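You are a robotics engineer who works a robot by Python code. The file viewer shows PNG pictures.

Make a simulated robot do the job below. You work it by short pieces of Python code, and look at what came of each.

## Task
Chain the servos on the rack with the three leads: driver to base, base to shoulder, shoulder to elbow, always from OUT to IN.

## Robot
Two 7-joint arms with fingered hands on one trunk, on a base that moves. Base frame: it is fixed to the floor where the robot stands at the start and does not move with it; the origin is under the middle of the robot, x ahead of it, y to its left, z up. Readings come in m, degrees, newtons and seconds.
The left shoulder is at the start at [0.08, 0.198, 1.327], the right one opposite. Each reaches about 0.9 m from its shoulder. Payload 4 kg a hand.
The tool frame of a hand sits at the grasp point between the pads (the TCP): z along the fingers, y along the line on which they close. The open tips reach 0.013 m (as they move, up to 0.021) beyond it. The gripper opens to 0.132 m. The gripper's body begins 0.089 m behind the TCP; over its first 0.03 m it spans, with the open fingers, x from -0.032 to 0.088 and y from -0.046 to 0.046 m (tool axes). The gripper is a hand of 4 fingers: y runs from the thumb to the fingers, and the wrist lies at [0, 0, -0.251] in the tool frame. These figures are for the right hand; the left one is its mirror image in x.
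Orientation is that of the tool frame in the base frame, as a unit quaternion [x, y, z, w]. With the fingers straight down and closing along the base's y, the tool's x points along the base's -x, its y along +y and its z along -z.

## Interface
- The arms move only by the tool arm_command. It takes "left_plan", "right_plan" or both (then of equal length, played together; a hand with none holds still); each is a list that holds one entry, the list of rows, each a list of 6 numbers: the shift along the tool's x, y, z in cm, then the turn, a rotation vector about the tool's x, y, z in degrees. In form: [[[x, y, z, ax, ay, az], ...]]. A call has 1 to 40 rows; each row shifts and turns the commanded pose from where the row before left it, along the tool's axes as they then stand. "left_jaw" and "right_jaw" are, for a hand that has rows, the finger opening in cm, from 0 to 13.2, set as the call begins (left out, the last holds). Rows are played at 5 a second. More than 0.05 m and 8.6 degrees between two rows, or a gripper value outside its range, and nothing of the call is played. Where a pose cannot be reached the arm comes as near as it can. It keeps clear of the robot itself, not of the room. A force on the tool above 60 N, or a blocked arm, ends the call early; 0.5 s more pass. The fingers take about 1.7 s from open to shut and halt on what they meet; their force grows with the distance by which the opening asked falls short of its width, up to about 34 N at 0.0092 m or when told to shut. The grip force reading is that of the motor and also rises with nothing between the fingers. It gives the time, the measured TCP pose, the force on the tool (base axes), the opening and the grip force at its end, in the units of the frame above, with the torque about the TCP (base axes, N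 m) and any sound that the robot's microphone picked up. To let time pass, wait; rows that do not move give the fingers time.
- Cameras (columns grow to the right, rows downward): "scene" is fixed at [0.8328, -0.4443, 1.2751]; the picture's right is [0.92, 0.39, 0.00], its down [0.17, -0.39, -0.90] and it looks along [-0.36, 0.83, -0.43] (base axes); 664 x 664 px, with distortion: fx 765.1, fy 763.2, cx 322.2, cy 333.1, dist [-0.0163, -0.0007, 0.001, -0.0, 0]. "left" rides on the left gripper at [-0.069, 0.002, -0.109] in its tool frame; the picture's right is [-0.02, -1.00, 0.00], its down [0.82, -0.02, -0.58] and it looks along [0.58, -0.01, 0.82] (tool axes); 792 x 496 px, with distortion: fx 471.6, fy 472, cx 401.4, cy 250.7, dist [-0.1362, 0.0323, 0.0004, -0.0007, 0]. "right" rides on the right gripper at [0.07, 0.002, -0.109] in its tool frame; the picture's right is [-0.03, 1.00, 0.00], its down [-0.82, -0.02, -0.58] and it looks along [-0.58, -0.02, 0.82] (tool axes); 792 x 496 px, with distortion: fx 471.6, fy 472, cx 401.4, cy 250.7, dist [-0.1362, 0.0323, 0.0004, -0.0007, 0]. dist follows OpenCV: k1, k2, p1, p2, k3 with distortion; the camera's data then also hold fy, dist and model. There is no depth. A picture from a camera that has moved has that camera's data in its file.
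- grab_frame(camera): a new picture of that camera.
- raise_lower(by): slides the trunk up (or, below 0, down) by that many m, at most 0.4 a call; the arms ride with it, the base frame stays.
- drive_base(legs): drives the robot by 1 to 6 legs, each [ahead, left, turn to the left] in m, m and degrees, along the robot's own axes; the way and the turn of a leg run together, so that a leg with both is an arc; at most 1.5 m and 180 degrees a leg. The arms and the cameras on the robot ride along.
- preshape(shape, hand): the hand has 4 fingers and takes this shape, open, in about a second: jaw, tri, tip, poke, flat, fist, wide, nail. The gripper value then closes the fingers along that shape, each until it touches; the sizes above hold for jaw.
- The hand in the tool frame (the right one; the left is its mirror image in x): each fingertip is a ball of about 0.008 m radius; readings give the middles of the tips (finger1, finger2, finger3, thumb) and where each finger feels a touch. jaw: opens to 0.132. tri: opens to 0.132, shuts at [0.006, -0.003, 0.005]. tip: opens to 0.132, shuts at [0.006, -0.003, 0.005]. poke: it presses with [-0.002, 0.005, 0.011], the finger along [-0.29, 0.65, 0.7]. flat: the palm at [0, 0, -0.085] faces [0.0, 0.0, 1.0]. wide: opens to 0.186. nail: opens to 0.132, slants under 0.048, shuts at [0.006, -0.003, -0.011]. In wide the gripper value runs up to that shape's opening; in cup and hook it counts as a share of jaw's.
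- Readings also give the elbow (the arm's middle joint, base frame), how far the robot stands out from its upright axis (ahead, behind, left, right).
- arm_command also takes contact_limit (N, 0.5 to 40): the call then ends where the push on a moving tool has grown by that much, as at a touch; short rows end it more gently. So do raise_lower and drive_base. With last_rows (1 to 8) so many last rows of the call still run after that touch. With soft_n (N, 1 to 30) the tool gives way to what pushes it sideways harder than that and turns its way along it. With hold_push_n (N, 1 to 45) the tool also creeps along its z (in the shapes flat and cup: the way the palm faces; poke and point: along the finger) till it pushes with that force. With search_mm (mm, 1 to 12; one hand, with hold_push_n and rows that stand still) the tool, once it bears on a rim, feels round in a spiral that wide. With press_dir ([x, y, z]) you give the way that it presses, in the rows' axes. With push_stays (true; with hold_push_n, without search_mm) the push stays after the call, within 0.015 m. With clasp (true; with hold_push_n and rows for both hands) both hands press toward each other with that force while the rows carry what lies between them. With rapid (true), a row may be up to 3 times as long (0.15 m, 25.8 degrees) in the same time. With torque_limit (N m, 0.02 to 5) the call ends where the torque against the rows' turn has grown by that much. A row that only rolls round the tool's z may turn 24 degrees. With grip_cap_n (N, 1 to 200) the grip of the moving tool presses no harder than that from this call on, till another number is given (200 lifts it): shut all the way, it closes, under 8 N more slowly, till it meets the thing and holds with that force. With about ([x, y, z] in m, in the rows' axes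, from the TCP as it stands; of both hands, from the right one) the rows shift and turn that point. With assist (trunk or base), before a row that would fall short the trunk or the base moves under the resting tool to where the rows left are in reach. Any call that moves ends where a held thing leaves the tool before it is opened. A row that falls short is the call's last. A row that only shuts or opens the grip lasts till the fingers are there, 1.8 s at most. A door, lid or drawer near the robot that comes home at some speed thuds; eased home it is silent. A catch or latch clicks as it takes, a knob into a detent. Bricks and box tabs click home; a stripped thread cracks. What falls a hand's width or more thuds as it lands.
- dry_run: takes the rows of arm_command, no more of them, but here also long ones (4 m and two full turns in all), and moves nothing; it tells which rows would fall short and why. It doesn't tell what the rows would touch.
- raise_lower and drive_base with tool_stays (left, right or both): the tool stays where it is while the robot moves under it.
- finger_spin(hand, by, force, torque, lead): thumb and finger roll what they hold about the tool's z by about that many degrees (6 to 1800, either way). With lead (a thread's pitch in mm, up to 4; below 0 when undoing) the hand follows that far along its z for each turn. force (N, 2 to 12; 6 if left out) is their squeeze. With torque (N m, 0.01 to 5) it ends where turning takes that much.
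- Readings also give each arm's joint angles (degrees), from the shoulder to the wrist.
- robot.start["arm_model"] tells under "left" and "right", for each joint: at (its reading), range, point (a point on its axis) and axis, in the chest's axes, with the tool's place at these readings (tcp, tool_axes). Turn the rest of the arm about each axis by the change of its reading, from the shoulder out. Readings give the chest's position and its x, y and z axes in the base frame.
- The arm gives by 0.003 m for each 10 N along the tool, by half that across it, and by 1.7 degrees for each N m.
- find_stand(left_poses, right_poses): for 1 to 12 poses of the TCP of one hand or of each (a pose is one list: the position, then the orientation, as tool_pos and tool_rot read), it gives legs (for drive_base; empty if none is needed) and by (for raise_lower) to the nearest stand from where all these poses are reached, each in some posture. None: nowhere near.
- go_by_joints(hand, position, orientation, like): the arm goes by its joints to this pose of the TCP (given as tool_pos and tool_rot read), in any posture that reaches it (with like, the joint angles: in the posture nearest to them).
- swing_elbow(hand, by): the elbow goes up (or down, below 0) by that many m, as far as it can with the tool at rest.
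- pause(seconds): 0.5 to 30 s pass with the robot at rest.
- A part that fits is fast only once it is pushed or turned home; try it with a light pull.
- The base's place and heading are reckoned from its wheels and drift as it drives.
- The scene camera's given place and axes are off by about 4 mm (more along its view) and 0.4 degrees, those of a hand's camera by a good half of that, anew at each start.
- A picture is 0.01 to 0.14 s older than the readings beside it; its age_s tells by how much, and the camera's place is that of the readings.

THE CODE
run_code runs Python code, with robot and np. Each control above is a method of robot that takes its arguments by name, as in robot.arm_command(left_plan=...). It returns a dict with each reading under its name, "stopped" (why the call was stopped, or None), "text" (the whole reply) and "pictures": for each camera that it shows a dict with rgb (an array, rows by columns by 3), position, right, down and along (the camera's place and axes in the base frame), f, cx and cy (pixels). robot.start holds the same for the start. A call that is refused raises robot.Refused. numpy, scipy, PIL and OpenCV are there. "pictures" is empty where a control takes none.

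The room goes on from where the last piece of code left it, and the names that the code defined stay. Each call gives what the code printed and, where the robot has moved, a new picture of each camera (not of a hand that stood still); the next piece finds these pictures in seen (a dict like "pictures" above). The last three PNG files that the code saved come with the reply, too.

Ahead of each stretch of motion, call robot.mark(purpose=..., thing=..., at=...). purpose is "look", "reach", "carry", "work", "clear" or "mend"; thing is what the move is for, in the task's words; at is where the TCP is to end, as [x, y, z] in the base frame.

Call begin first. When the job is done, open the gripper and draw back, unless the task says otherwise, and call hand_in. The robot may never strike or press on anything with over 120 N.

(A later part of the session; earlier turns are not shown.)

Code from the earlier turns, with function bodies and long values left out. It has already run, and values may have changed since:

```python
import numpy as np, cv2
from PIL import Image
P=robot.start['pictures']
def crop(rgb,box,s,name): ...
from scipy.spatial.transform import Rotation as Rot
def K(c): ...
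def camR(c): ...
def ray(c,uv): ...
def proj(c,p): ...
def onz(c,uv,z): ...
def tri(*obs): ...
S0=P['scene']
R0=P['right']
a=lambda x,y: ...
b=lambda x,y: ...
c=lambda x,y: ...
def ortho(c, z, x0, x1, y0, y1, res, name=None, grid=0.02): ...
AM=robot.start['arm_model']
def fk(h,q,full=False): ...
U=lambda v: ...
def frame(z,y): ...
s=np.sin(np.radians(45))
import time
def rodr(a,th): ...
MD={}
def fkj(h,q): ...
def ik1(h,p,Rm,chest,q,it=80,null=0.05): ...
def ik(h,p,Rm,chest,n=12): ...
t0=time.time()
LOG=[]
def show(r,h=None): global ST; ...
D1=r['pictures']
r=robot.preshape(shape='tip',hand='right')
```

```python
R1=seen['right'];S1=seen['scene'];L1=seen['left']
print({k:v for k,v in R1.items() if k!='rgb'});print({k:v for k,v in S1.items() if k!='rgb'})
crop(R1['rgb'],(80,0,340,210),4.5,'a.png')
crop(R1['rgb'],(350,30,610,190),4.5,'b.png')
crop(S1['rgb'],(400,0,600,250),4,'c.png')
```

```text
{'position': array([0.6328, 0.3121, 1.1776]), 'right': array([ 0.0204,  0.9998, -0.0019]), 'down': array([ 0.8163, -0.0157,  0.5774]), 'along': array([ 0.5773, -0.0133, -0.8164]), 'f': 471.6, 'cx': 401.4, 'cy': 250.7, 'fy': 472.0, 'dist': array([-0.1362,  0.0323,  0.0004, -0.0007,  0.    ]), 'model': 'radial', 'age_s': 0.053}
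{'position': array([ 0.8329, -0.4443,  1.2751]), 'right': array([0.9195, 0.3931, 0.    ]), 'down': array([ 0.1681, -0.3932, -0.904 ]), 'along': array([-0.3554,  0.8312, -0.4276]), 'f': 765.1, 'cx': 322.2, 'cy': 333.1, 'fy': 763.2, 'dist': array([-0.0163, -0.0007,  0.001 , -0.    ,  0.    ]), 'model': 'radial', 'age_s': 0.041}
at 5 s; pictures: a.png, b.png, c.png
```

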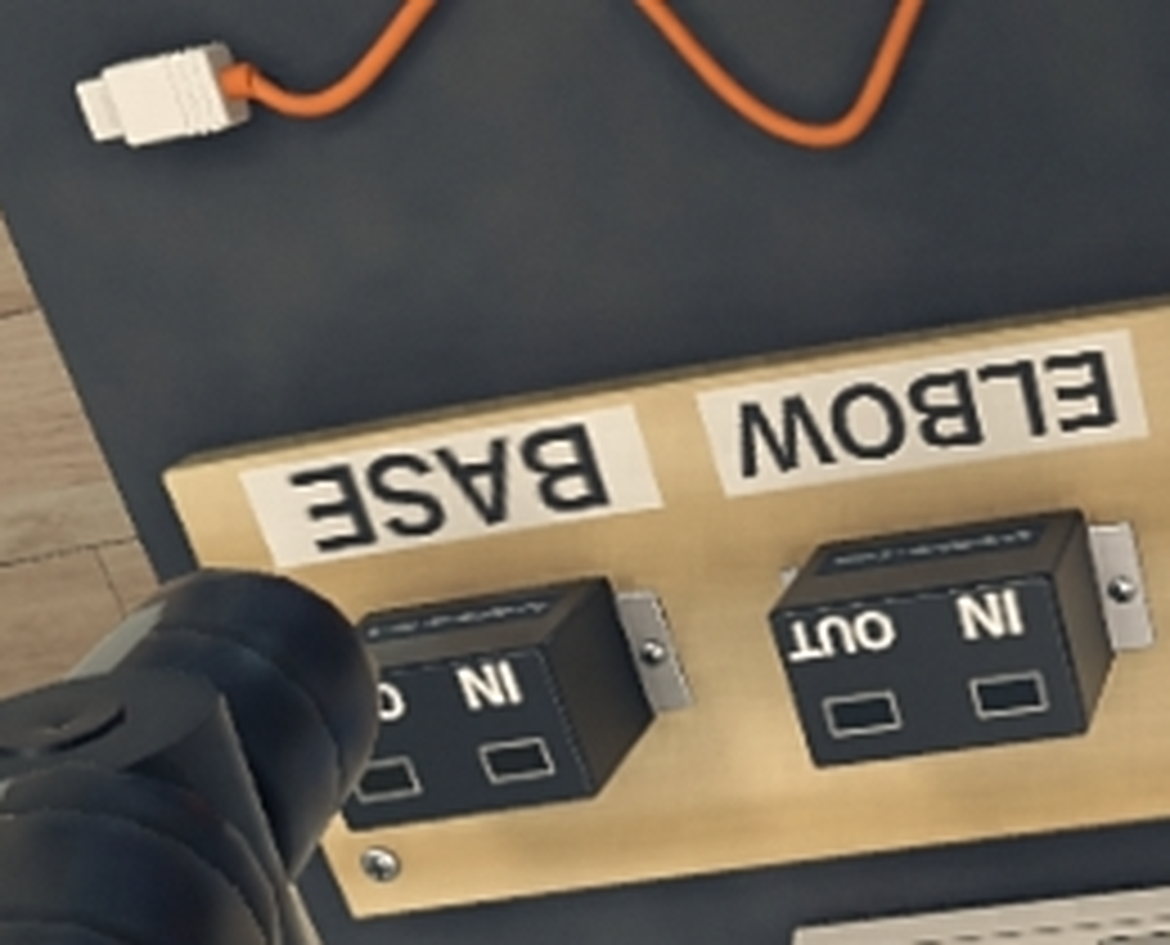

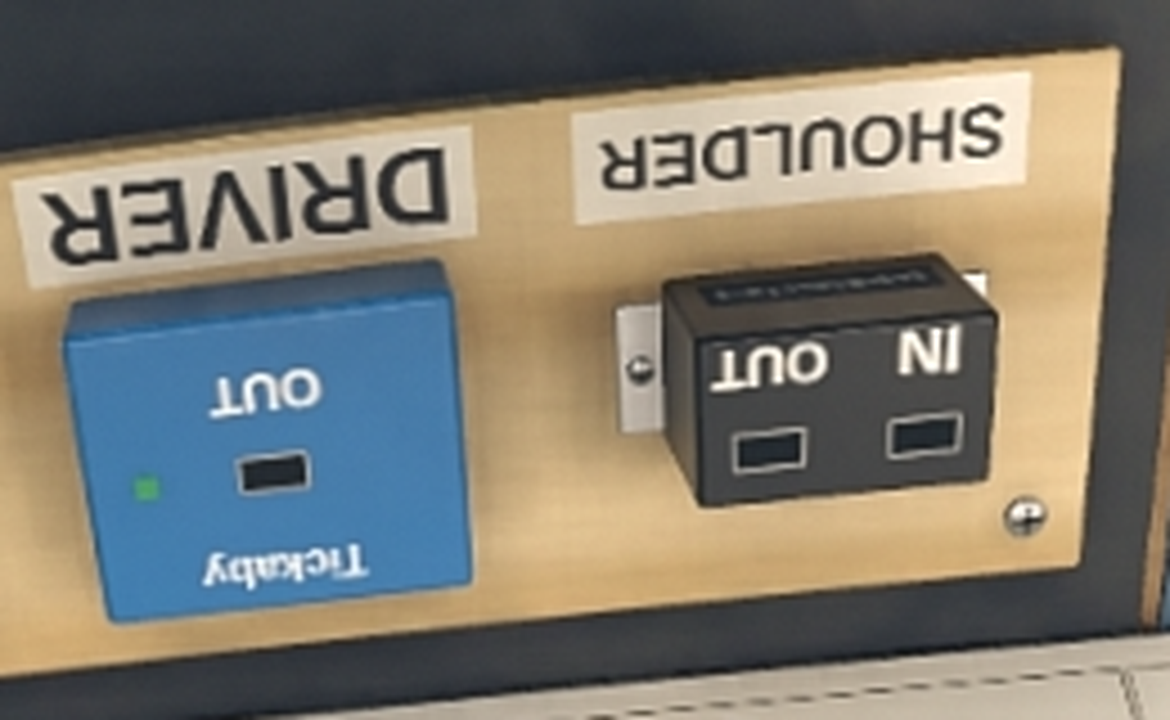

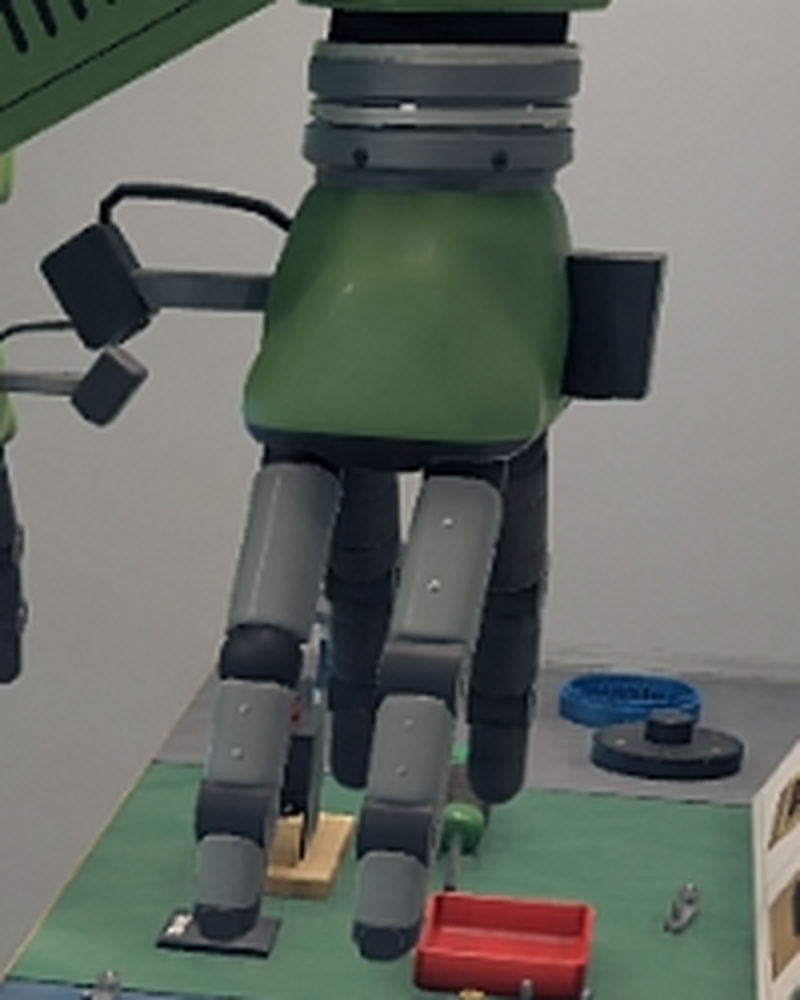

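```python
a1=lambda x,y:(80+(x+.5)/4.5-.5,0+(y+.5)/4.5-.5)
b1=lambda x,y:(350+(x+.5)/4.5-.5,30+(y+.5)/4.5-.5)
OBS={'baseOUT':[(S0,a(345,760)),(R0,c(188,860)),(R1,a1(383,780))],
'baseIN':[(S0,a(353,688)),(R0,c(273,852)),(R1,a1(517,760))],
'elbOUT':[(S0,a(369,529)),(R0,c(480,830)),(R1,a1(863,714))],
'elbIN':[(S0,a(375,472)),(R0,c(563,823)),(R1,a1(1009,695))],
'drvOUT':[(S0,a(387,352)),(R1,b1(274,472))],
'shOUT':[(S0,a(405,175)),(R1,b1(769,450))],
'shIN':[(S0,a(409,137)),(R1,b1(924,434))],
'screw1':[(S0,a(474,1006)),(R0,c(87,874)),(R1,a1(379,863))],
'screw2':[(S0,a(505,206)),(R1,b1(1024,516))],
'led':[(S0,a(382,393)),(R1,b1(146,488))]}
for n,o in OBS.items():
    p,e=tri(*o);print(n,p,[float(x) for x in e], ' R0R1', tri(o[1],o[2])[0] if len(o)==3 else '')
ortho(R1,0.8455,0.73,0.81,0.09,0.44,0.00028,'a.png')
ortho(R1,0.805,0.655,0.695,0.06,0.12,0.00007,'b.png',0.01)
crop(S1['rgb'],(370,520,420,570),16,'c.png')
```

```text
baseOUT [0.7884 0.1145 0.8421] [2.0, 2.8, 2.6]  R0R1 [0.7929 0.1131 0.836 ]
baseIN [0.7858 0.1408 0.842 ] [2.0, 2.8, 2.6]  R0R1 [0.7902 0.1398 0.836 ]
elbOUT [0.7791 0.2052 0.842 ] [2.2, 2.9, 2.6]  R0R1 [0.7837 0.2052 0.8356]
elbIN [0.7765 0.2312 0.8422] [2.2, 2.8, 2.5]  R0R1 [0.781  0.2317 0.8362]
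drvOUT [0.7673 0.3153 0.8293] [1.5, 1.5]  R0R1 
shOUT [0.7585 0.3972 0.8429] [1.9, 1.9]  R0R1 
shIN [0.7558 0.4231 0.8426] [1.9, 1.9]  R0R1 
screw1 [0.8232 0.0877 0.8073] [1.9, 3.3, 2.6]  R0R1 [0.8285 0.0854 0.7997]
screw2 [0.7847 0.4563 0.8081] [1.9, 1.9]  R0R1 
led [0.7696 0.2931 0.8295] [1.6, 1.6]  R0R1
at 5 s; pictures: a.png, b.png, c.png
```

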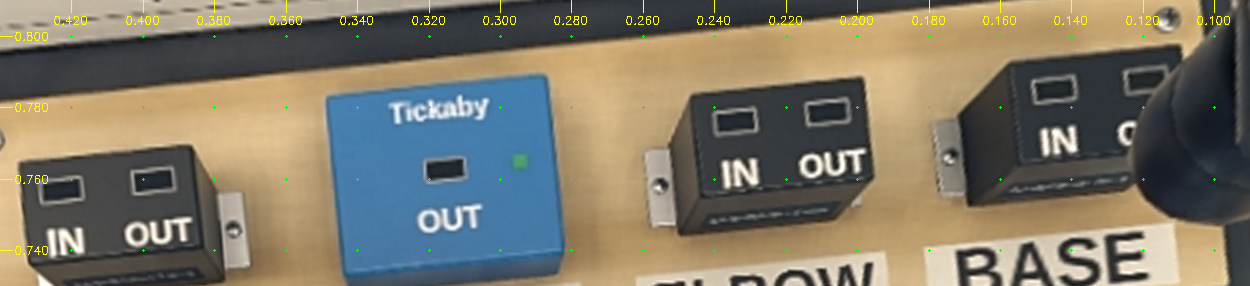

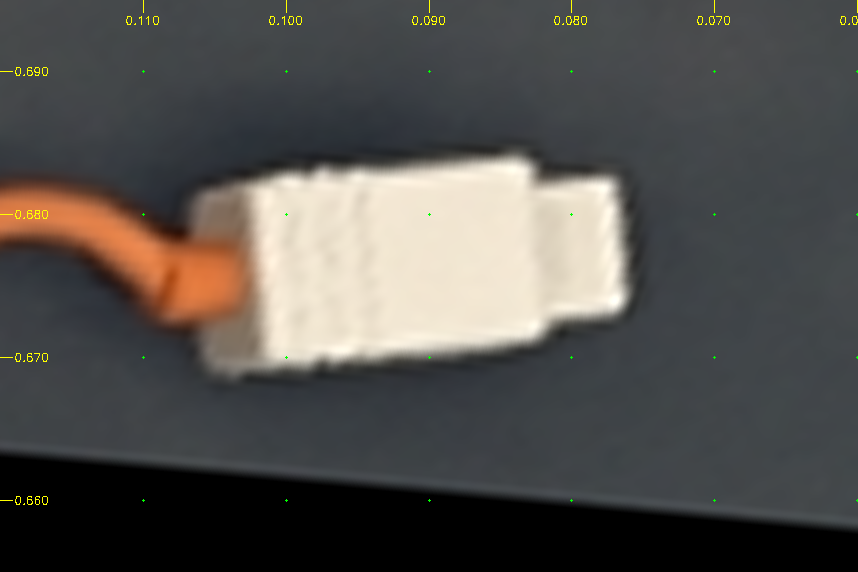

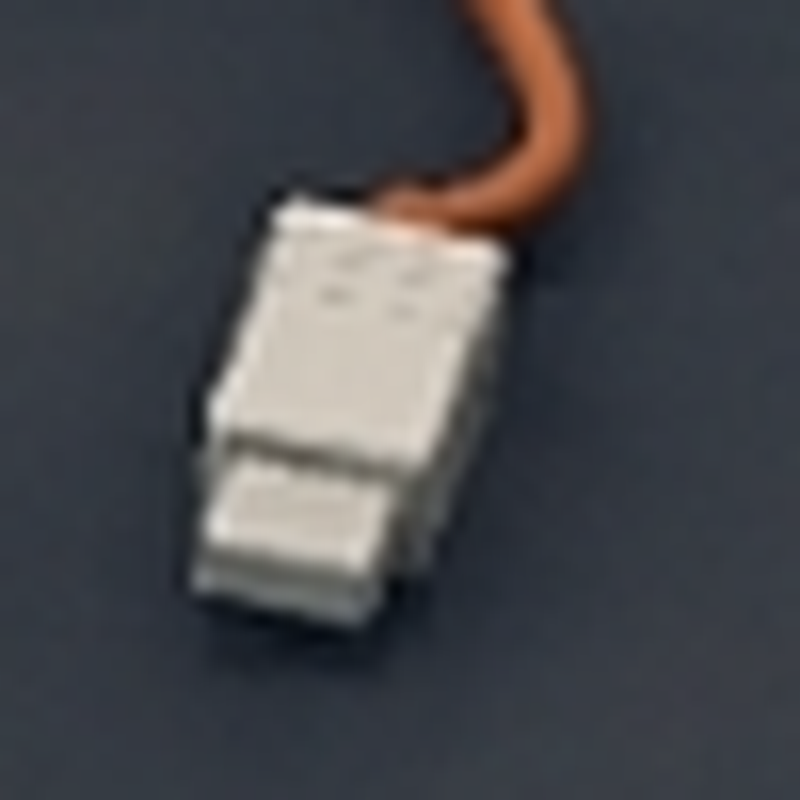

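```python
from scipy.interpolate import CubicSpline, PchipInterpolator
from scipy.spatial.transform import RotationSpline, Slerp
def pose(h,r=None):
    r=r or ST;return np.array(r[h+'_tool_pos']),Rot.from_quat(r[h+'_tool_rot']).as_matrix()
def ang(A,B): return np.degrees(np.linalg.norm(Rot.from_matrix(A.T@B).as_rotvec()))
def path(way,n=None,dp=0.035,da=7.0,ease=True):
    # way: list of (p,R); smooth path through them
    seg=[max(np.linalg.norm(way[i+1][0]-way[i][0])/dp,ang(way[i][1],way[i+1][1])/da,1e-3) for i in range(len(way)-1)]
    T=np.r_[0,np.cumsum(seg)]
    ps=np.array([w[0] for w in way]);Rs=Rot.from_matrix([w[1] for w in way])
    fp=PchipInterpolator(T,ps) if len(way)>2 else (lambda t:ps[0]+np.outer(t/T[-1],ps[1]-ps[0]))
    fr=Slerp(T,Rs)
    fixed=n is not None
    n=n or max(1,int(np.ceil(T[-1]))+(1 if ease and T[-1]>2 else 0))
    while True:
        w=np.ones(n)
        if ease and n>3: w[0]=w[-1]=0.5
        if ease and n>7: w[0]=w[-1]=0.35;w[1]=w[-2]=0.75
        t=np.clip(np.r_[0,np.cumsum(w)]/w.sum()*T[-1],0,T[-1])
        Pp=fp(t);RR=fr(t).as_matrix()
        ok=all(np.linalg.norm(Pp[i+1]-Pp[i])<0.049 and ang(RR[i],RR[i+1])<8.5 for i in range(n))
        if ok: return list(zip(Pp,RR))
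        if fixed: raise ValueError('too few rows')
        n+=1
def rows(ps):
    return [[float(x) for x in np.r_[ps[i][1].T@(ps[i+1][0]-ps[i][0])*100,np.degrees(Rot.from_matrix(ps[i][1].T@ps[i+1][1]).as_rotvec())]] for i in range(len(ps)-1)]
def sim(h,ps,chest=None,q=None):
    q=np.array(ST[h+'_joint angles']) if q is None else q;chest=np.array(ST['chest position']) if chest is None else chest
    out=[]
    for p,Rm in ps:
        q,e=ik1(h,p,Rm,chest,q,25);out.append(np.r_[q,e])
    return np.array(out)
YAW=np.radians(5.9)
EX=np.array([np.cos(YAW),np.sin(YAW),0]);EY=np.array([-np.sin(YAW),np.cos(YAW),0]);EZ=np.array([0,0,1.])
Wr=(np.array([0.53,-0.10,0.97]),frame([0,0,-1],-EX))
p0,Rr0=pose('right')
ps=path([(p0,Rr0),Wr]);print(len(ps))
print(sim('right',ps).round(0))
print(robot.dry_run(right_plan=[rows(ps)])['text'])
```

```text
16
[[-26.  34.  56.  23. 117. 152.  52.   0.]
 [-25.  31.  61.  22. 117. 152.  49.   0.]
 [-23.  24.  68.  23. 115. 153.  41.   0.]
 [-21.  16.  75.  24. 114. 155.  29.   0.]
 [-18.   8.  82.  26. 113. 156.  18.   0.]
 [-15.   0.  86.  30. 111. 158.   6.   0.]
 [-11.  -7.  90.  33. 110. 159.  -6.   0.]
 [ -7. -13.  92.  38. 110. 160. -18.   0.]
 [ -3. -18.  93.  42. 109. 160. -29.   0.]
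 [  1. -23.  94.  46. 109. 160. -41.   0.]
 [  6. -26.  93.  50. 109. 160. -53.   0.]
 [ 11. -29.  93.  53. 110. 159. -64.   0.]
 [ 16. -30.  91.  55. 111. 158. -76.   0.]
 [ 22. -31.  90.  57. 112. 156. -87.   0.]
 [ 26. -31.  89.  57. 114. 155. -95.   0.]
 [ 27. -30.  88.  57. 114. 154. -99.   0.]]
every row is in reach
right fingertips at the last pose, as now bent (base frame): [[0.457, -0.127, 0.966], [0.454, -0.091, 0.966], [0.601, -0.076, 0.966], [0.605, -0.112, 0.966]]
at 5 s; pictures: scene
```

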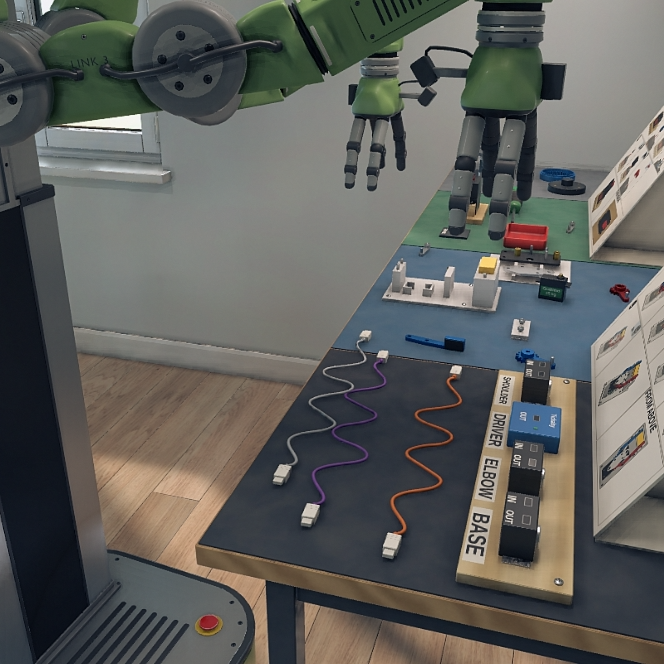

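```python
CMD={}
def go(h,way,jaw=None,quiet=False,n=None,dp=0.035,da=7.0,ease=True,start=None,**kw):
    st=start or CMD.get(h) or pose(h)
    ps=path([st]+list(way),n=n,dp=dp,da=da,ease=ease)
    args={h+'_plan':[rows(ps)]}
    if jaw is not None: args[h+'_jaw']=jaw
    r=robot.arm_command(**args,**kw)
    global ST
    if quiet: ST=r;LOG.append({k:v for k,v in r.items() if k!='pictures'})
    else: show(r,h)
    p,Rm=pose(h)
    print('stopped:',r['stopped'],'err mm',((p-ps[-1][0])*1000).round(1),'deg',round(ang(Rm,ps[-1][1]),2))
    CMD[h]=ps[-1] if not r['stopped'] else None
    return r
robot.mark(purpose='clear',thing='room over the servo rack for the left hand',at=list(map(float,Wr[0])))
r=go('right',[Wr],jaw=2.4)
print(r['pictures'].keys())
```

```text
time: 8.1
right_tool_pos: [0.5291, -0.1018, 0.9721]
right_tool_rot: [0.744, -0.668, 0.0, 0.001]
right_wrist_force: [-1.3, -0.8, -0.1]
right_wrist_torque: [0.01, -0.02, 0.02]
right_width: 0.0238
right_grip_force: 0.0
right_shape: tip
right_fingertips: [[0.0183, 0.0201, 0.005], [-0.0181, 0.0191, 0.0045], [-0.0184, -0.0187, 0.0046], [0.0185, -0.0196, 0.0047]]
right_joint angles: [28.2, -32.0, 91.7, 55.3, 115.3, 153.3, -98.8]
right_elbow: [0.2698, 0.0349, 1.1282]
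right joints allow a turn about the tool's z of: [280.0, -70.0]
chest position: [0.1247, 0.268, 1.3241]
stopped: None err mm [-0.9 -1.8  2.1] deg 0.29
dict_keys([])
at 8 s; pictures: scene, right
```

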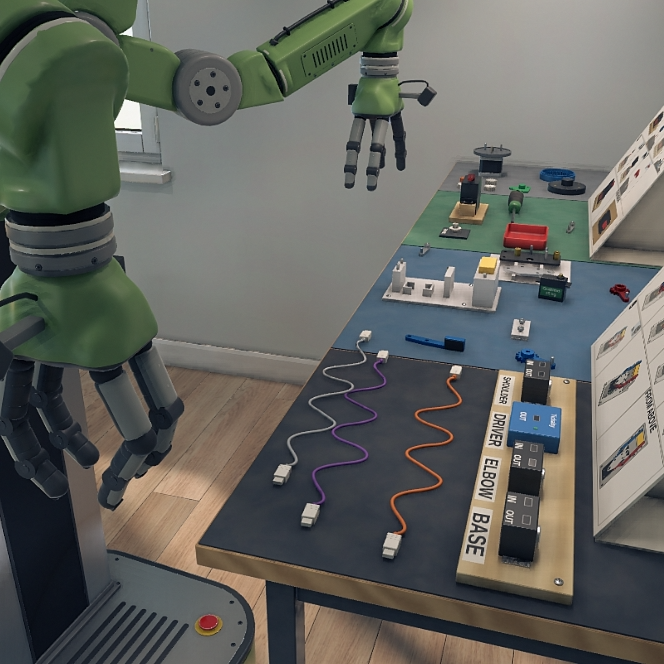

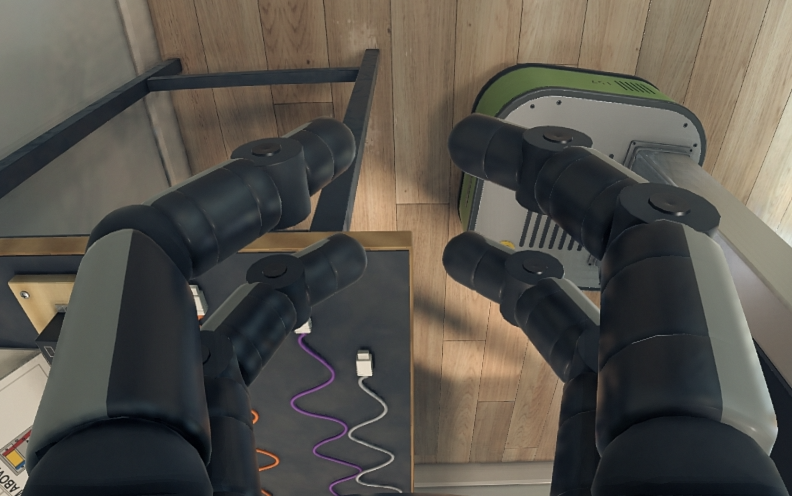

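```python
R2=seen['right'];S2=seen['scene']
# hand outline from S1 (right hand vertical at 0.7024,0.3125,1.0685), points in the hand's mid plane
c1=lambda x,y:(400+(x+.5)/4-.5,(y+.5)/4-.5)
def ony(c,uv,y):
    o,d=ray(c,uv);return o+d*(y-o[1])/d[1]
T0=np.array([0.7024,0.3125,1.0685])-np.array([0.003,0.007,0])
for n,uv,dy in [('block low',c1(650,398),-0.01),('block top',c1(665,258),0),('cam out',c1(42,265),-0.01),('cam low',c1(97,348),-0.01),('flange',c1(575,150),0),('tip',c1(388,930),-0.074)]:
    print(n,ony(S1,uv,T0[1]+dy)-T0)
# left plugs from scene picture
for n,uv in [('orangeL',b(823,237)),('purpleL',b(530,175)),('greyL',b(461,96)),('orangeR',b(568,925)),('purpleR',b(243,806)),('greyR',b(131,643))]:
    print(n,onz(S0,uv,0.8045))
def grip_pose(h,P,n,t,th,xp=0.018,zt=0.005):
    # pinch pair away from the camera at P; n nose direction, t top face normal, th tilt
    th=np.radians(th);z=n*np.sin(th)-t*np.cos(th);e=n*np.cos(th)+t*np.sin(th)
    x=e if h=='right' else -e
    Rm=np.array([x,np.cross(z,x),z]).T
    return np.array(P)+e*xp-z*zt,Rm
G1=grip_pose('left',[0.648,0.445,0.804],EY,EZ,60)
H1=(G1[0]+np.array([0,-0.03,0.07]),G1[1])
I1=grip_pose('left',[0.763,0.315,0.865],-EZ,-EX,60)
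G2=grip_pose('left',[0.677,0.096,0.804],-EY,EZ,60)
I2=grip_pose('left',[0.782,0.141,0.877],-EZ,-EX,60)
up=lambda W,d:(W[0]+np.array([0,0,d]),W[1])
q=None
for nm,way in [('toH1',[pose('left'),H1]),('G1',[H1,G1]),('I1',[G1,up(G1,.08),up(I1,.03),I1]),('G2',[I1,up(I1,.06),up(G2,.08),G2]),('I2',[G2,up(G2,.08),up(I2,.03),I2])]:
    o=sim('left',path(way),q=q);q=o[-1,:7];print(nm,len(o));print(o[::3].round(0));print(o[-1].round(0))
print(robot.dry_run(left_plan=[rows(path([pose('left'),H1,G1]))])['text'])
```

```text
block low [ 0.0526 -0.01    0.104 ]
block top [0.0509 0.     0.1332]
cam out [-0.0914 -0.01    0.1264]
cam low [-0.0768 -0.01    0.108 ]
flange [0.0285 0.     0.1553]
tip [ 0.017  -0.074  -0.0071]
orangeL [0.6451 0.4381 0.8045]
purpleL [0.5422 0.4431 0.8045]
greyL [0.4987 0.493  0.8045]
orangeR [0.6749 0.0863 0.8045]
purpleR [0.5893 0.0962 0.8045]
greyR [0.5354 0.1457 0.8045]
toH1 18
[[  50.  -35.   95.   55.   67. -157.  108.    7.]
 [  40.  -43.   85.   78.   54. -144.  118.    0.]
 [  18.  -44.   69.   94.   31. -130.  143.    0.]
 [  -6.  -40.   68.   83.   10. -126.  172.   32.]
 [ -21.  -25.   72.   51.    2. -132.  172.  232.]
 [ -28.   11.   57.   11.    3. -137.  172.  432.]]
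[ -29.   33.   36.    2.    3. -136.  172.  494.]
G1 5
[[ -29.   33.   36.    2.    3. -136.  172.  494.]
 [ -27.   39.    7.   22.   -1. -132.  172.  483.]]
[ -26.   45.   -4.   25.   -2. -129.  172.  479.]
I1 23
[[ -26.   45.   -5.   27.   -2. -129.  172.  479.]
 [ -26.   23.   44.    9.    3. -140.  172.  480.]
 [ -24.   23.   56.    2.    5. -131.  172.  520.]
 [ -24.   25.   59.    2.    8. -123.  172.  578.]
 [ -23.   25.   64.    2.    9. -114.  172.  638.]
 [ -23.   17.   73.    2.    8. -100.  172.  692.]
 [ -23.    2.   86.    2.    4.  -80.  172.  737.]
 [ -22.   -9.   83.   12.    3.  -71.  172.  785.]]
[-21.  -8.  80.  14.   3. -69. 172. 781.]
G2 24
[[ -21.   -8.   79.   15.    4.  -69.  172.  781.]
 [ -21.   -9.   94.    4.    8.  -74.  172.  786.]
 [ -23.   24.   77.    2.   17.  -96.  172.  922.]
 [ -18.   11.   54.   39.   47. -109.    1.    0.]
 [ -18.   14.   48.   38.   58. -107.   17.    0.]
 [ -19.   15.   41.   41.   67.  -99.   28.    0.]
 [ -20.   14.   34.   46.   75.  -89.   35.    0.]
 [ -19.   16.   22.   48.   81.  -79.   32.    0.]]
[-19.  23.  11.  43.  83. -73.  21.   0.]
I2 23
[[ -19.   23.   11.   43.   83.  -73.   21.    0.]
 [ -19.   14.   24.   54.   81.  -83.   39.    0.]
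 [ -21.   19.   28.   49.   72.  -92.   34.    0.]
 [ -24.   25.   28.   44.   61.  -98.   26.    0.]
 [ -27.   32.   25.   42.   49. -101.   15.    0.]
 [ -30.   36.   22.   42.   34. -100.    3.    0.]
 [ -34.   35.   20.   43.   19.  -96.   -9.    0.]
 [ -38.   33.   19.   45.    5.  -89.  -19.    0.]]
[-38.  34.  16.  44.   4. -86. -19.   0.]
left hand would fall short: row 2, 9, 10, 11, 12, 13, 14, 15, 16, 17 (row 2: the arm would meet the robot's body; short by 0.028 m and 4.0 degrees; another posture of the arm reaches the last pose; with assist the robot looks for a place from which the rows are in reach)
left fingertips at the last pose, as now bent (base frame): [[0.572, 0.455, 0.837], [0.574, 0.437, 0.806], [0.722, 0.452, 0.806], [0.72, 0.47, 0.838]]
at 8 s; pictures: scene
```

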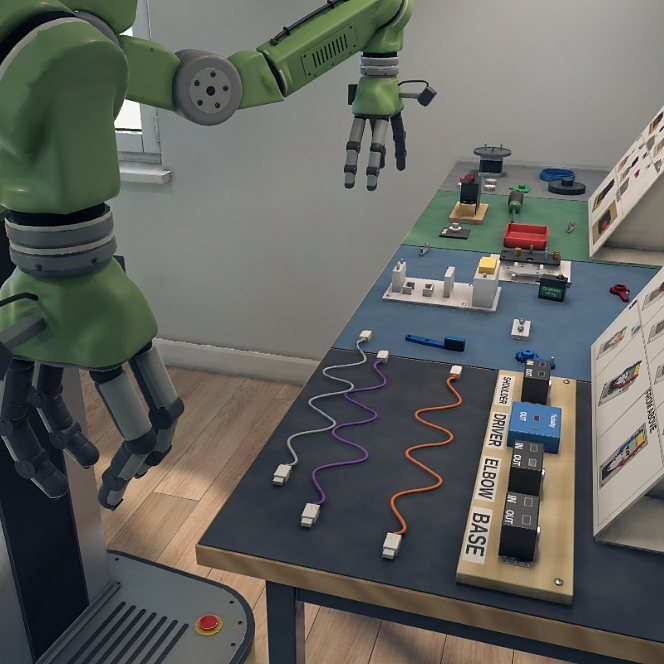

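```python
OFF=np.array([0.003,0.007,0])
PL={'oL':[0.648,0.445],'pL':[0.545,0.45],'gL':[0.502,0.50],'oR':[0.678,0.093],'pR':[0.592,0.103],'gR':[0.538,0.153]}
SK={'drv':[0.767,0.3155,0.829],'bIN':[0.786,0.144,0.842],'bOUT':[0.7887,0.118,0.842],'sIN':[0.756,0.423,0.842],'sOUT':[0.7585,0.397,0.842],'eIN':[0.7765,0.233,0.842]}
for cz in (1.325,1.26):
    ch=[0.125,0.268,cz];print(cz)
    for k,v in PL.items():
        G=grip_pose('left',v+[0.804],EY*(1 if k[1]=='L' else -1),EZ,60)
        print(k,[x for x in ik('left',G[0],G[1],ch,n=8) if x[1][5]<0][:2])
    for k in ('drv','bIN','sIN','eIN'):
        G=grip_pose('left',np.array(SK[k])+[0,0,0.015],-EZ,-EX,60)
        print(k,[x for x in ik('left',G[0],G[1],ch,n=8) if x[1][5]<0][:2])
    for k in ('bOUT','sOUT'):
        for tl in (0,20):
          print(k,tl,[x for x in ik('right',np.array(SK[k])+[0,-0.018,0.02],frame(-EZ*np.cos(np.radians(tl))+EY*np.sin(np.radians(tl)),-EX),ch,n=8) if x[1][5]>0][:2])
```

```text
1.325
oL [(20, [-26, 45, -2, 23, -3, -128, -96])]
pL [(19, [-32, 0, 48, 25, 10, -144, -87])]
gL [(22, [-29, -19, 61, 32, 6, -142, -92])]
oR [(36, [-19, 24, 10, 42, 83, -73, 21])]
pR [(52, [-22, -3, 30, 55, 80, -73, 28])]
gR [(48, [-18, -17, 32, 69, 82, -79, 30])]
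drv [(58, [-21, 4, 33, 60, 11, -85, -37])]
bIN [(38, [-37, 36, 13, 42, 2, -81, -20])]
sIN [(59, [-8, -3, 33, 73, 19, -89, -50])]
eIN [(49, [-30, 15, 30, 51, 7, -86, -28])]
bOUT 0 [(20, [-3, 48, 6, 38, 144, 111, -39])]
bOUT 20 []
sOUT 0 []
sOUT 20 []
1.26
oL [(18, [-26, 25, 29, 26, 6, -145, -96])]
pL [(9, [-32, -9, 68, 20, 17, -155, -83])]
gL [(10, [-29, -28, 76, 34, 13, -153, -89])]
oR [(46, [-19, 14, 26, 48, 81, -80, 34])]
pR [(52, [-22, -10, 43, 59, 79, -79, 39])]
gR [(44, [-18, -21, 38, 79, 82, -87, 42])]
drv [(49, [-21, 1, 46, 60, 16, -96, -35])]
bIN [(42, [-37, 31, 24, 44, 8, -93, -19])]
sIN [(49, [-8, -6, 46, 72, 24, -100, -47])]
eIN [(47, [-30, 12, 43, 50, 12, -96, -26])]
bOUT 0 [(28, [-3, 44, 17, 40, 135, 126, -47])]
bOUT 20 [(8, [5, 50, 7, 40, 155, 126, -52])]
sOUT 0 []
sOUT 20 []
at 8 s; pictures: none, as the robot has not moved
```

```python
ch=np.array(ST['chest position'])
H1=(G1[0]+np.array([0,-0.02,0.085]),G1[1])
qs=np.array(ST['left_joint angles']);qh,e=ik1('left',H1[0],H1[1],ch,[-26,30,20,25,0,-135,-96]);print(qh,e)
for t in np.linspace(0,1,13):
    p,Rm,J,Pp=fkj('left',qs+(qh-qs)*t);print((p+ch).round(3),Rm[:,2].round(2),(Pp[3]+ch).round(3),(Pp[5]+ch).round(3))
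```

```text
[ -28.2559   25.7482   33.0752   21.8236   10.4935 -149.9529  -91.2013] 1.8619006149354548e-13
[0.432 0.735 0.989] [ 0.  0. -1.] [0.245 0.514 1.137] [0.432 0.735 1.24 ]
[0.454 0.723 0.966] [-0.08  0.02 -1.  ] [0.259 0.517 1.129] [0.474 0.719 1.217]
[0.475 0.709 0.946] [-0.16  0.05 -0.99] [0.275 0.518 1.121] [0.515 0.697 1.194]
[0.496 0.694 0.929] [-0.23  0.1  -0.97] [0.293 0.517 1.115] [0.554 0.669 1.172]
[0.517 0.676 0.914] [-0.29  0.16 -0.94] [0.311 0.512 1.11 ] [0.59  0.634 1.151]
[0.538 0.655 0.903] [-0.33  0.24 -0.91] [0.33  0.504 1.106] [0.622 0.594 1.132]
[0.559 0.632 0.895] [-0.36  0.33 -0.87] [0.348 0.492 1.104] [0.65  0.549 1.114]
[0.578 0.606 0.889] [-0.37  0.43 -0.82] [0.365 0.476 1.103] [0.671 0.499 1.097]
[0.596 0.577 0.887] [-0.36  0.53 -0.77] [0.38  0.457 1.103] [0.687 0.445 1.081]
[0.613 0.545 0.888] [-0.32  0.62 -0.71] [0.393 0.435 1.105] [0.694 0.388 1.067]
[0.628 0.51  0.892] [-0.27  0.72 -0.65] [0.402 0.41  1.108] [0.694 0.33  1.054]
[0.639 0.471 0.898] [-0.19  0.8  -0.57] [0.408 0.382 1.112] [0.686 0.271 1.043]
[0.648 0.43  0.907] [-0.09  0.86 -0.5 ] [0.41  0.353 1.118] [0.67  0.213 1.033]
at 8 s; pictures: none, as the robot has not moved
```

```python
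def jpath(h,Wend,qend,bump=0.0,st=None,k=16):
    ch=np.array(ST['chest position']);qs=np.array(ST[h+'_joint angles'],float);st=st or pose(h)
    p0,R0_,_,_=fkj(h,qs);d0=st[0]-(p0+ch);way=[st]
    for t in np.linspace(0,1,k+1)[1:-1]:
        p,Rm,_,_=fkj(h,qs+(qend-qs)*t);way.append((p+ch+d0*(1-t)+np.array([0,0,bump*np.sin(np.pi*t)]),Rm))
    return way+[Wend]
way=jpath('left',H1,qh,0.06)
ps=path(way,da=8.3);print(len(ps))
print(np.array([p for p,_ in ps])[::3])
print(sim('left',ps).round(0)[::3])
print(robot.dry_run(left_plan=[rows(ps)])['text'])
for uv in [(385,300),(495,312),(500,290)]: print(onz(S0,uv,0.797))
```

```text
34
[[0.4319 0.7377 0.9861]
 [0.4493 0.7279 0.9802]
 [0.4743 0.7117 0.9736]
 [0.499  0.693  0.9683]
 [0.5233 0.6715 0.9629]
 [0.547  0.6468 0.9568]
 [0.5698 0.6187 0.9494]
 [0.5913 0.5867 0.9407]
 [0.6109 0.5504 0.9311]
 [0.6278 0.5097 0.9212]
 [0.641  0.4642 0.9122]
 [0.6475 0.4296 0.9071]]
[[  50.  -35.   95.   55.   67. -157.  108.    7.]
 [  45.  -32.   95.   51.   64. -157.   95.    6.]
 [  37.  -27.   95.   43.   60. -157.   76.    4.]
 [  30.  -22.   95.   34.   54. -156.   56.    0.]
 [  22.  -16.   92.   28.   49. -156.   38.    0.]
 [  15.  -11.   88.   23.   43. -156.   19.    0.]
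 [   7.   -5.   83.   20.   38. -155.   -0.    0.]
 [  -0.    1.   76.   17.   32. -154.  -19.    0.]
 [  -8.    7.   67.   17.   26. -153.  -39.    0.]
 [ -15.   13.   56.   17.   20. -152.  -58.    0.]
 [ -23.   20.   44.   19.   14. -151.  -78.    0.]
 [ -28.   26.   33.   22.   10. -150.  -91.    0.]]
every row is in reach
left fingertips at the last pose, as now bent (base frame): [[0.572, 0.435, 0.922], [0.574, 0.417, 0.891], [0.721, 0.432, 0.892], [0.72, 0.45, 0.923]]
[0.4792 0.6397 0.797 ]
[0.652  0.6614 0.797 ]
[0.641  0.7558 0.797 ]
at 8 s; pictures: scene
```

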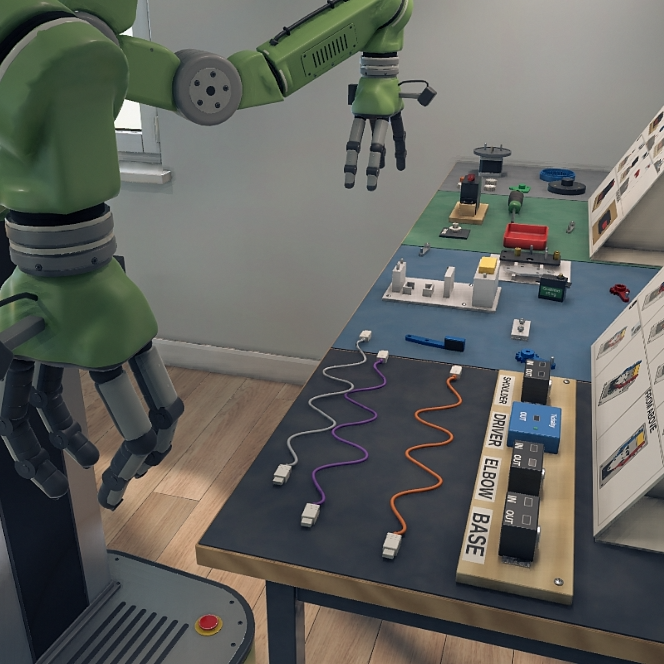

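```python
def play(h,ps,jaw=None,quiet=False,**kw):
    global ST
    args={h+'_plan':[rows(ps)]}
    if jaw is not None: args[h+'_jaw']=jaw
    r=robot.arm_command(**args,**kw)
    if quiet: ST=r;LOG.append({k:v for k,v in r.items() if k!='pictures'})
    else: show(r,h)
    p,Rm=pose(h)
    print('stopped:',r['stopped'],'err mm',((p-ps[-1][0])*1000).round(1),'deg',round(ang(Rm,ps[-1][1]),2))
    CMD[h]=ps[-1] if not r['stopped'] else None
    return r
robot.mark(purpose='reach',thing='left plug of the orange lead',at=list(map(float,G1[0])))
r=robot.preshape(shape='tip',hand='left');ST=r
r=play('left',ps,jaw=3.2)
```

```text
time: 16.8
left_tool_pos: [0.6467, 0.4297, 0.9101]
left_tool_rot: [0.643, -0.579, -0.371, -0.338]
left_wrist_force: [0.6, 0.0, -0.3]
left_wrist_torque: [0.01, -0.03, 0.01]
left_width: 0.0312
left_grip_force: 0.1
left_shape: tip
left_fingertips: [[-0.018, 0.024, 0.0054], [0.0179, 0.024, 0.0064], [0.0177, -0.0241, 0.0048], [-0.018, -0.0244, 0.0047]]
left_joint angles: [-28.6, 27.7, 19.9, 38.0, 15.8, -158.4, -87.7]
left_elbow: [0.4049, 0.3585, 1.0945]
left joints allow a turn about the tool's z of: [80.0, -260.0]
chest position: [0.1264, 0.2654, 1.3302]
stopped: None err mm [-0.8  0.1  3. ] deg 0.38
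at 17 s; pictures: scene, left
```

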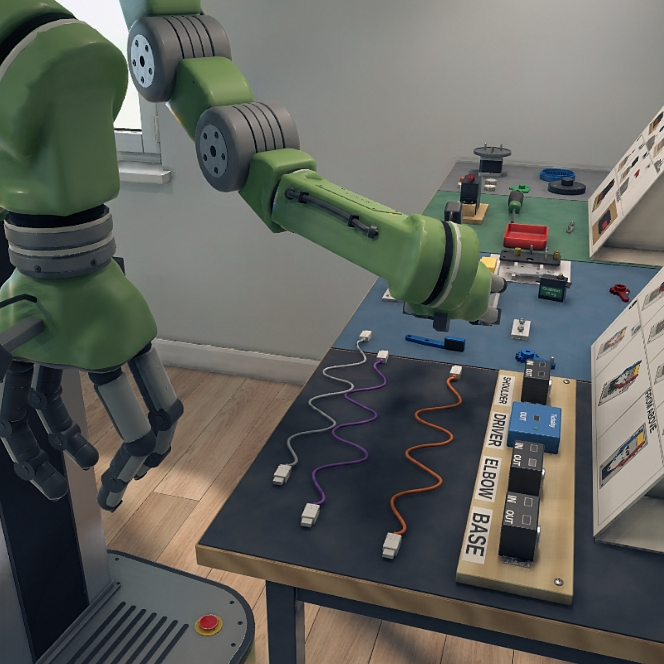

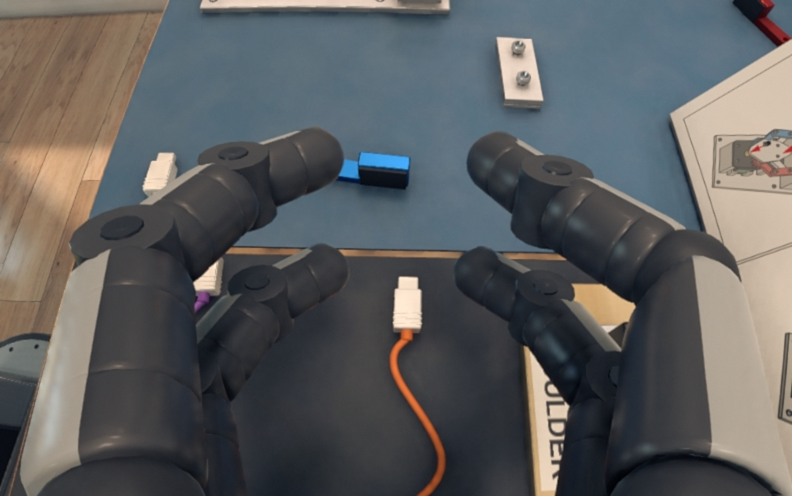

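```python
def snap(cam):
    r=robot.grab_frame(camera=cam);return r
g=snap('left');print(g['text']);print(g.keys())
L2=g['pictures']['left'];print({k:v for k,v in L2.items() if k!='rgb'})
print({k:v for k,v in seen['left'].items() if k!='rgb'})
def zoom(c,box,s,name=None,pts=(),circ=(),lines=(),gamma=1.0):
    rgb=c['rgb']
    if gamma!=1: rgb=(255*(rgb/255.)**gamma).astype(np.uint8)
    im=Image.fromarray(rgb).crop(box);im=np.array(im.resize((int(im.width*s),int(im.height*s)),Image.BICUBIC))
    f=lambda uv:(int(round(((uv[0]-box[0]+.5)*s-.5)*16)),int(round(((uv[1]-box[1]+.5)*s-.5)*16)))
    for uv in pts: cv2.circle(im,f(uv),32,(255,0,0),-1,cv2.LINE_AA,4)
    for uv,rad in circ: cv2.circle(im,f(uv),int(rad*s*16),(0,255,0),1,cv2.LINE_AA,4)
    for l in lines:
        cv2.line(im,f(l[0]),f(l[1]),l[2] if len(l)>2 else (0,255,0),1,cv2.LINE_AA,4)
    if name: Image.fromarray(im).save(name)
    return im
p,Rm=pose('left');tips=p+np.array(ST['left_fingertips'])@Rm.T
cs=[(proj(seen['left'],t),471.6*0.008/np.linalg.norm(t-seen['left']['position'])) for t in tips]
zoom(L2,(250,100,550,360),4,'a.png',circ=cs,gamma=0.7)
zoom(L2,(375,265,440,355),12,'b.png')
```

```text
taken
dict_keys(['stopped', 'text', 'taken', 'pictures'])
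{'position': array([0.6494, 0.3698, 1.0238]), 'right': array([0.993 , 0.1159, 0.026 ]), 'down': array([ 0.1161, -0.8993, -0.4216]), 'along': array([-0.0255,  0.4216, -0.9065]), 'f': 471.6, 'cx': 401.4, 'cy': 250.7, 'fy': 472.0, 'dist': array([-0.1362,  0.0323,  0.0004, -0.0007,  0.    ]), 'model': 'radial', 'age_s': 0.032}
{'position': array([0.6494, 0.3698, 1.0238]), 'right': array([0.993 , 0.1159, 0.026 ]), 'down': array([ 0.1161, -0.8993, -0.4216]), 'along': array([-0.0255,  0.4216, -0.9065]), 'f': 471.6, 'cx': 401.4, 'cy': 250.7, 'fy': 472.0, 'dist': array([-0.1362,  0.0323,  0.0004, -0.0007,  0.    ]), 'model': 'radial', 'age_s': 0.032}
at 17 s; pictures: a.png, b.png
```

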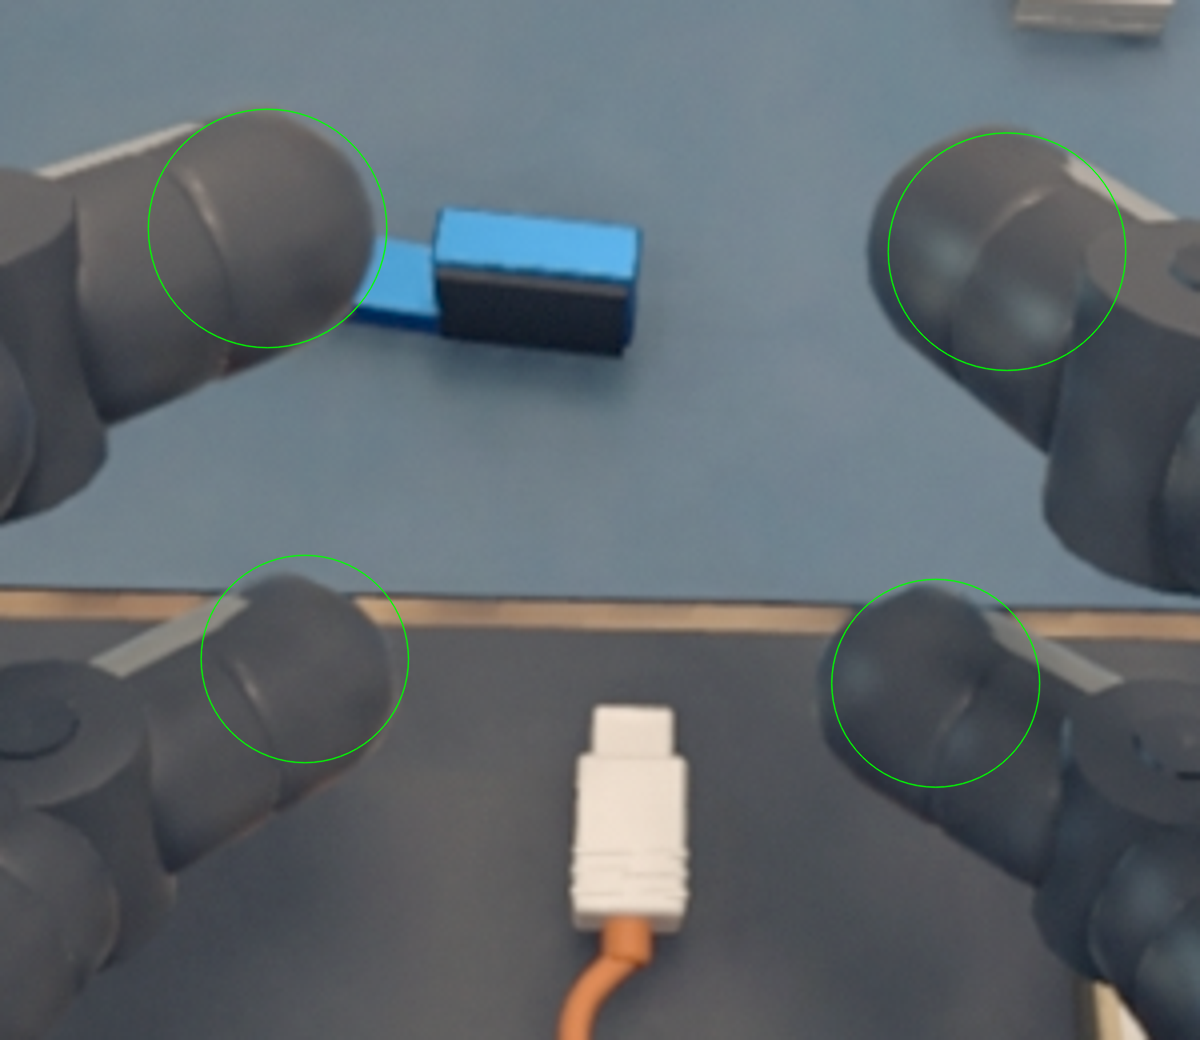

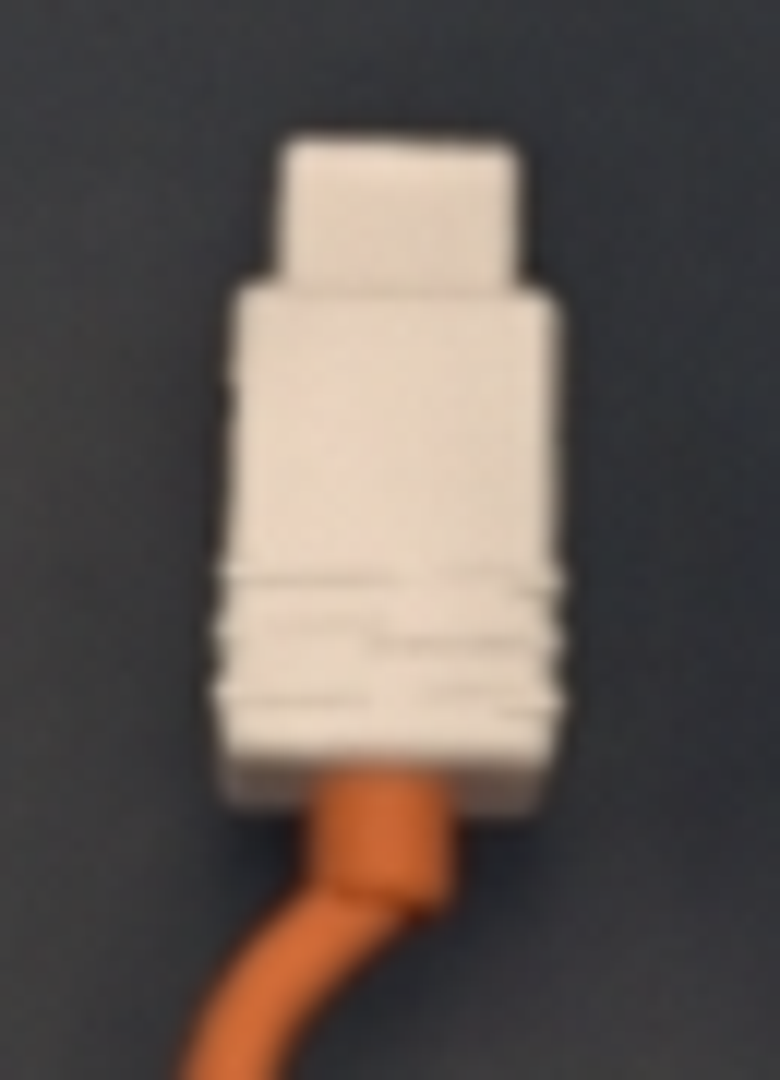

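```python
def cam_in_tool(c,p,Rm): return Rm.T@(c['position']-p),Rm.T@camR(c)
CT={}
for h in ('left','right'):
    CT[h]=cam_in_tool(P[h],*pose(h,robot.start));print(h,CT[h][0],CT[h][1].T)
print(cam_in_tool(L1,*pose('left',LOG[2]))[0],cam_in_tool(R1,*pose('right',LOG[2]))[0],cam_in_tool(L2,*pose('left'))[0])
def tool_of(h,c):
    Rm=camR(c)@CT[h][1].T;u_,_,v_=np.linalg.svd(Rm);Rm=u_@v_;return c['position']-Rm@CT[h][0],Rm
pt,Rt=tool_of('left',L2);print('settled',pt,'cmd',CMD['left'][0],ang(Rt,CMD['left'][1]))
def zf(box,s): return lambda x,y:(box[0]+(x+.5)/s-.5,box[1]+(y+.5)/s-.5)
z_=zf((375,265),12)
for zz in (0.800,0.804):
    C=np.array([onz(L2,z_(*u),zz) for u in [(235,290),(560,295),(553,762),(222,755)]]);print(C,C.mean(0))
    print(np.linalg.norm(C[0]-C[1]),np.linalg.norm(C[2]-C[3]),np.linalg.norm(C[0]-C[3]),np.degrees(np.arctan2(*((C[0]+C[1]-C[2]-C[3])[[1,0]]))))
    N=np.array([onz(L2,z_(*u),zz-0.002) for u in [(282,137),(520,142)]]);print(N,np.linalg.norm(N[0]-N[1]),np.linalg.norm(N.mean(0)-C[:2].mean(0)))
print('rear bottom', [onz(L2,z_(385,812),zz) for zz in (0.794,0.795,0.796)])
crop(S0['rgb'],(440,355,475,390),20,'a.png')
print(tri((L2,z_(392,525)),(S0,b(823,237))))
```

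```text
left [-0.0683  0.0009 -0.1101] [[-0.0255 -0.9996 -0.0026]
 [ 0.8159 -0.0193 -0.5779]
 [ 0.5777 -0.0169  0.8161]]
right [ 0.0699  0.0016 -0.1089] [[-0.0235  0.9997  0.0015]
 [-0.8156 -0.0184 -0.5783]
 [-0.5781 -0.0148  0.8157]]
[-0.0699  0.0009 -0.109 ] [ 0.0698 -0.0003 -0.109 ] [-0.069   0.0028 -0.1084]
settled [0.644  0.4313 0.9099] cmd [0.6475 0.4296 0.9071] 0.33486318215419414
[[0.6419 0.4524 0.8   ]
 [0.6555 0.4539 0.8   ]
 [0.6573 0.4337 0.8   ]
 [0.6439 0.4324 0.8   ]] [0.6496 0.4431 0.8   ]
0.013692744019865572 0.013481963225808455 0.020144395768826262 95.21670080158647
[[0.643  0.4603 0.798 ]
 [0.6532 0.4614 0.798 ]] 0.010236399846503381 0.007993541938002013
[[0.642  0.4509 0.804 ]
 [0.6554 0.4524 0.804 ]
 [0.6571 0.4326 0.804 ]
 [0.6439 0.4312 0.804 ]] [0.6496 0.4418 0.804 ]
0.013448012223263865 0.013240998735624208 0.019784352949008138 95.21670080158668
[[0.6431 0.4587 0.802 ]
 [0.6531 0.4598 0.802 ]] 0.010055064153916934 0.007873606716829233
rear bottom [array([0.6507, 0.4325, 0.794 ]), array([0.6507, 0.4322, 0.795 ]), array([0.6507, 0.4319, 0.796 ])]
(array([0.6471, 0.4411, 0.8035]), [np.float64(2.6), np.float64(2.6)])
at 17 s; pictures: a.png
```

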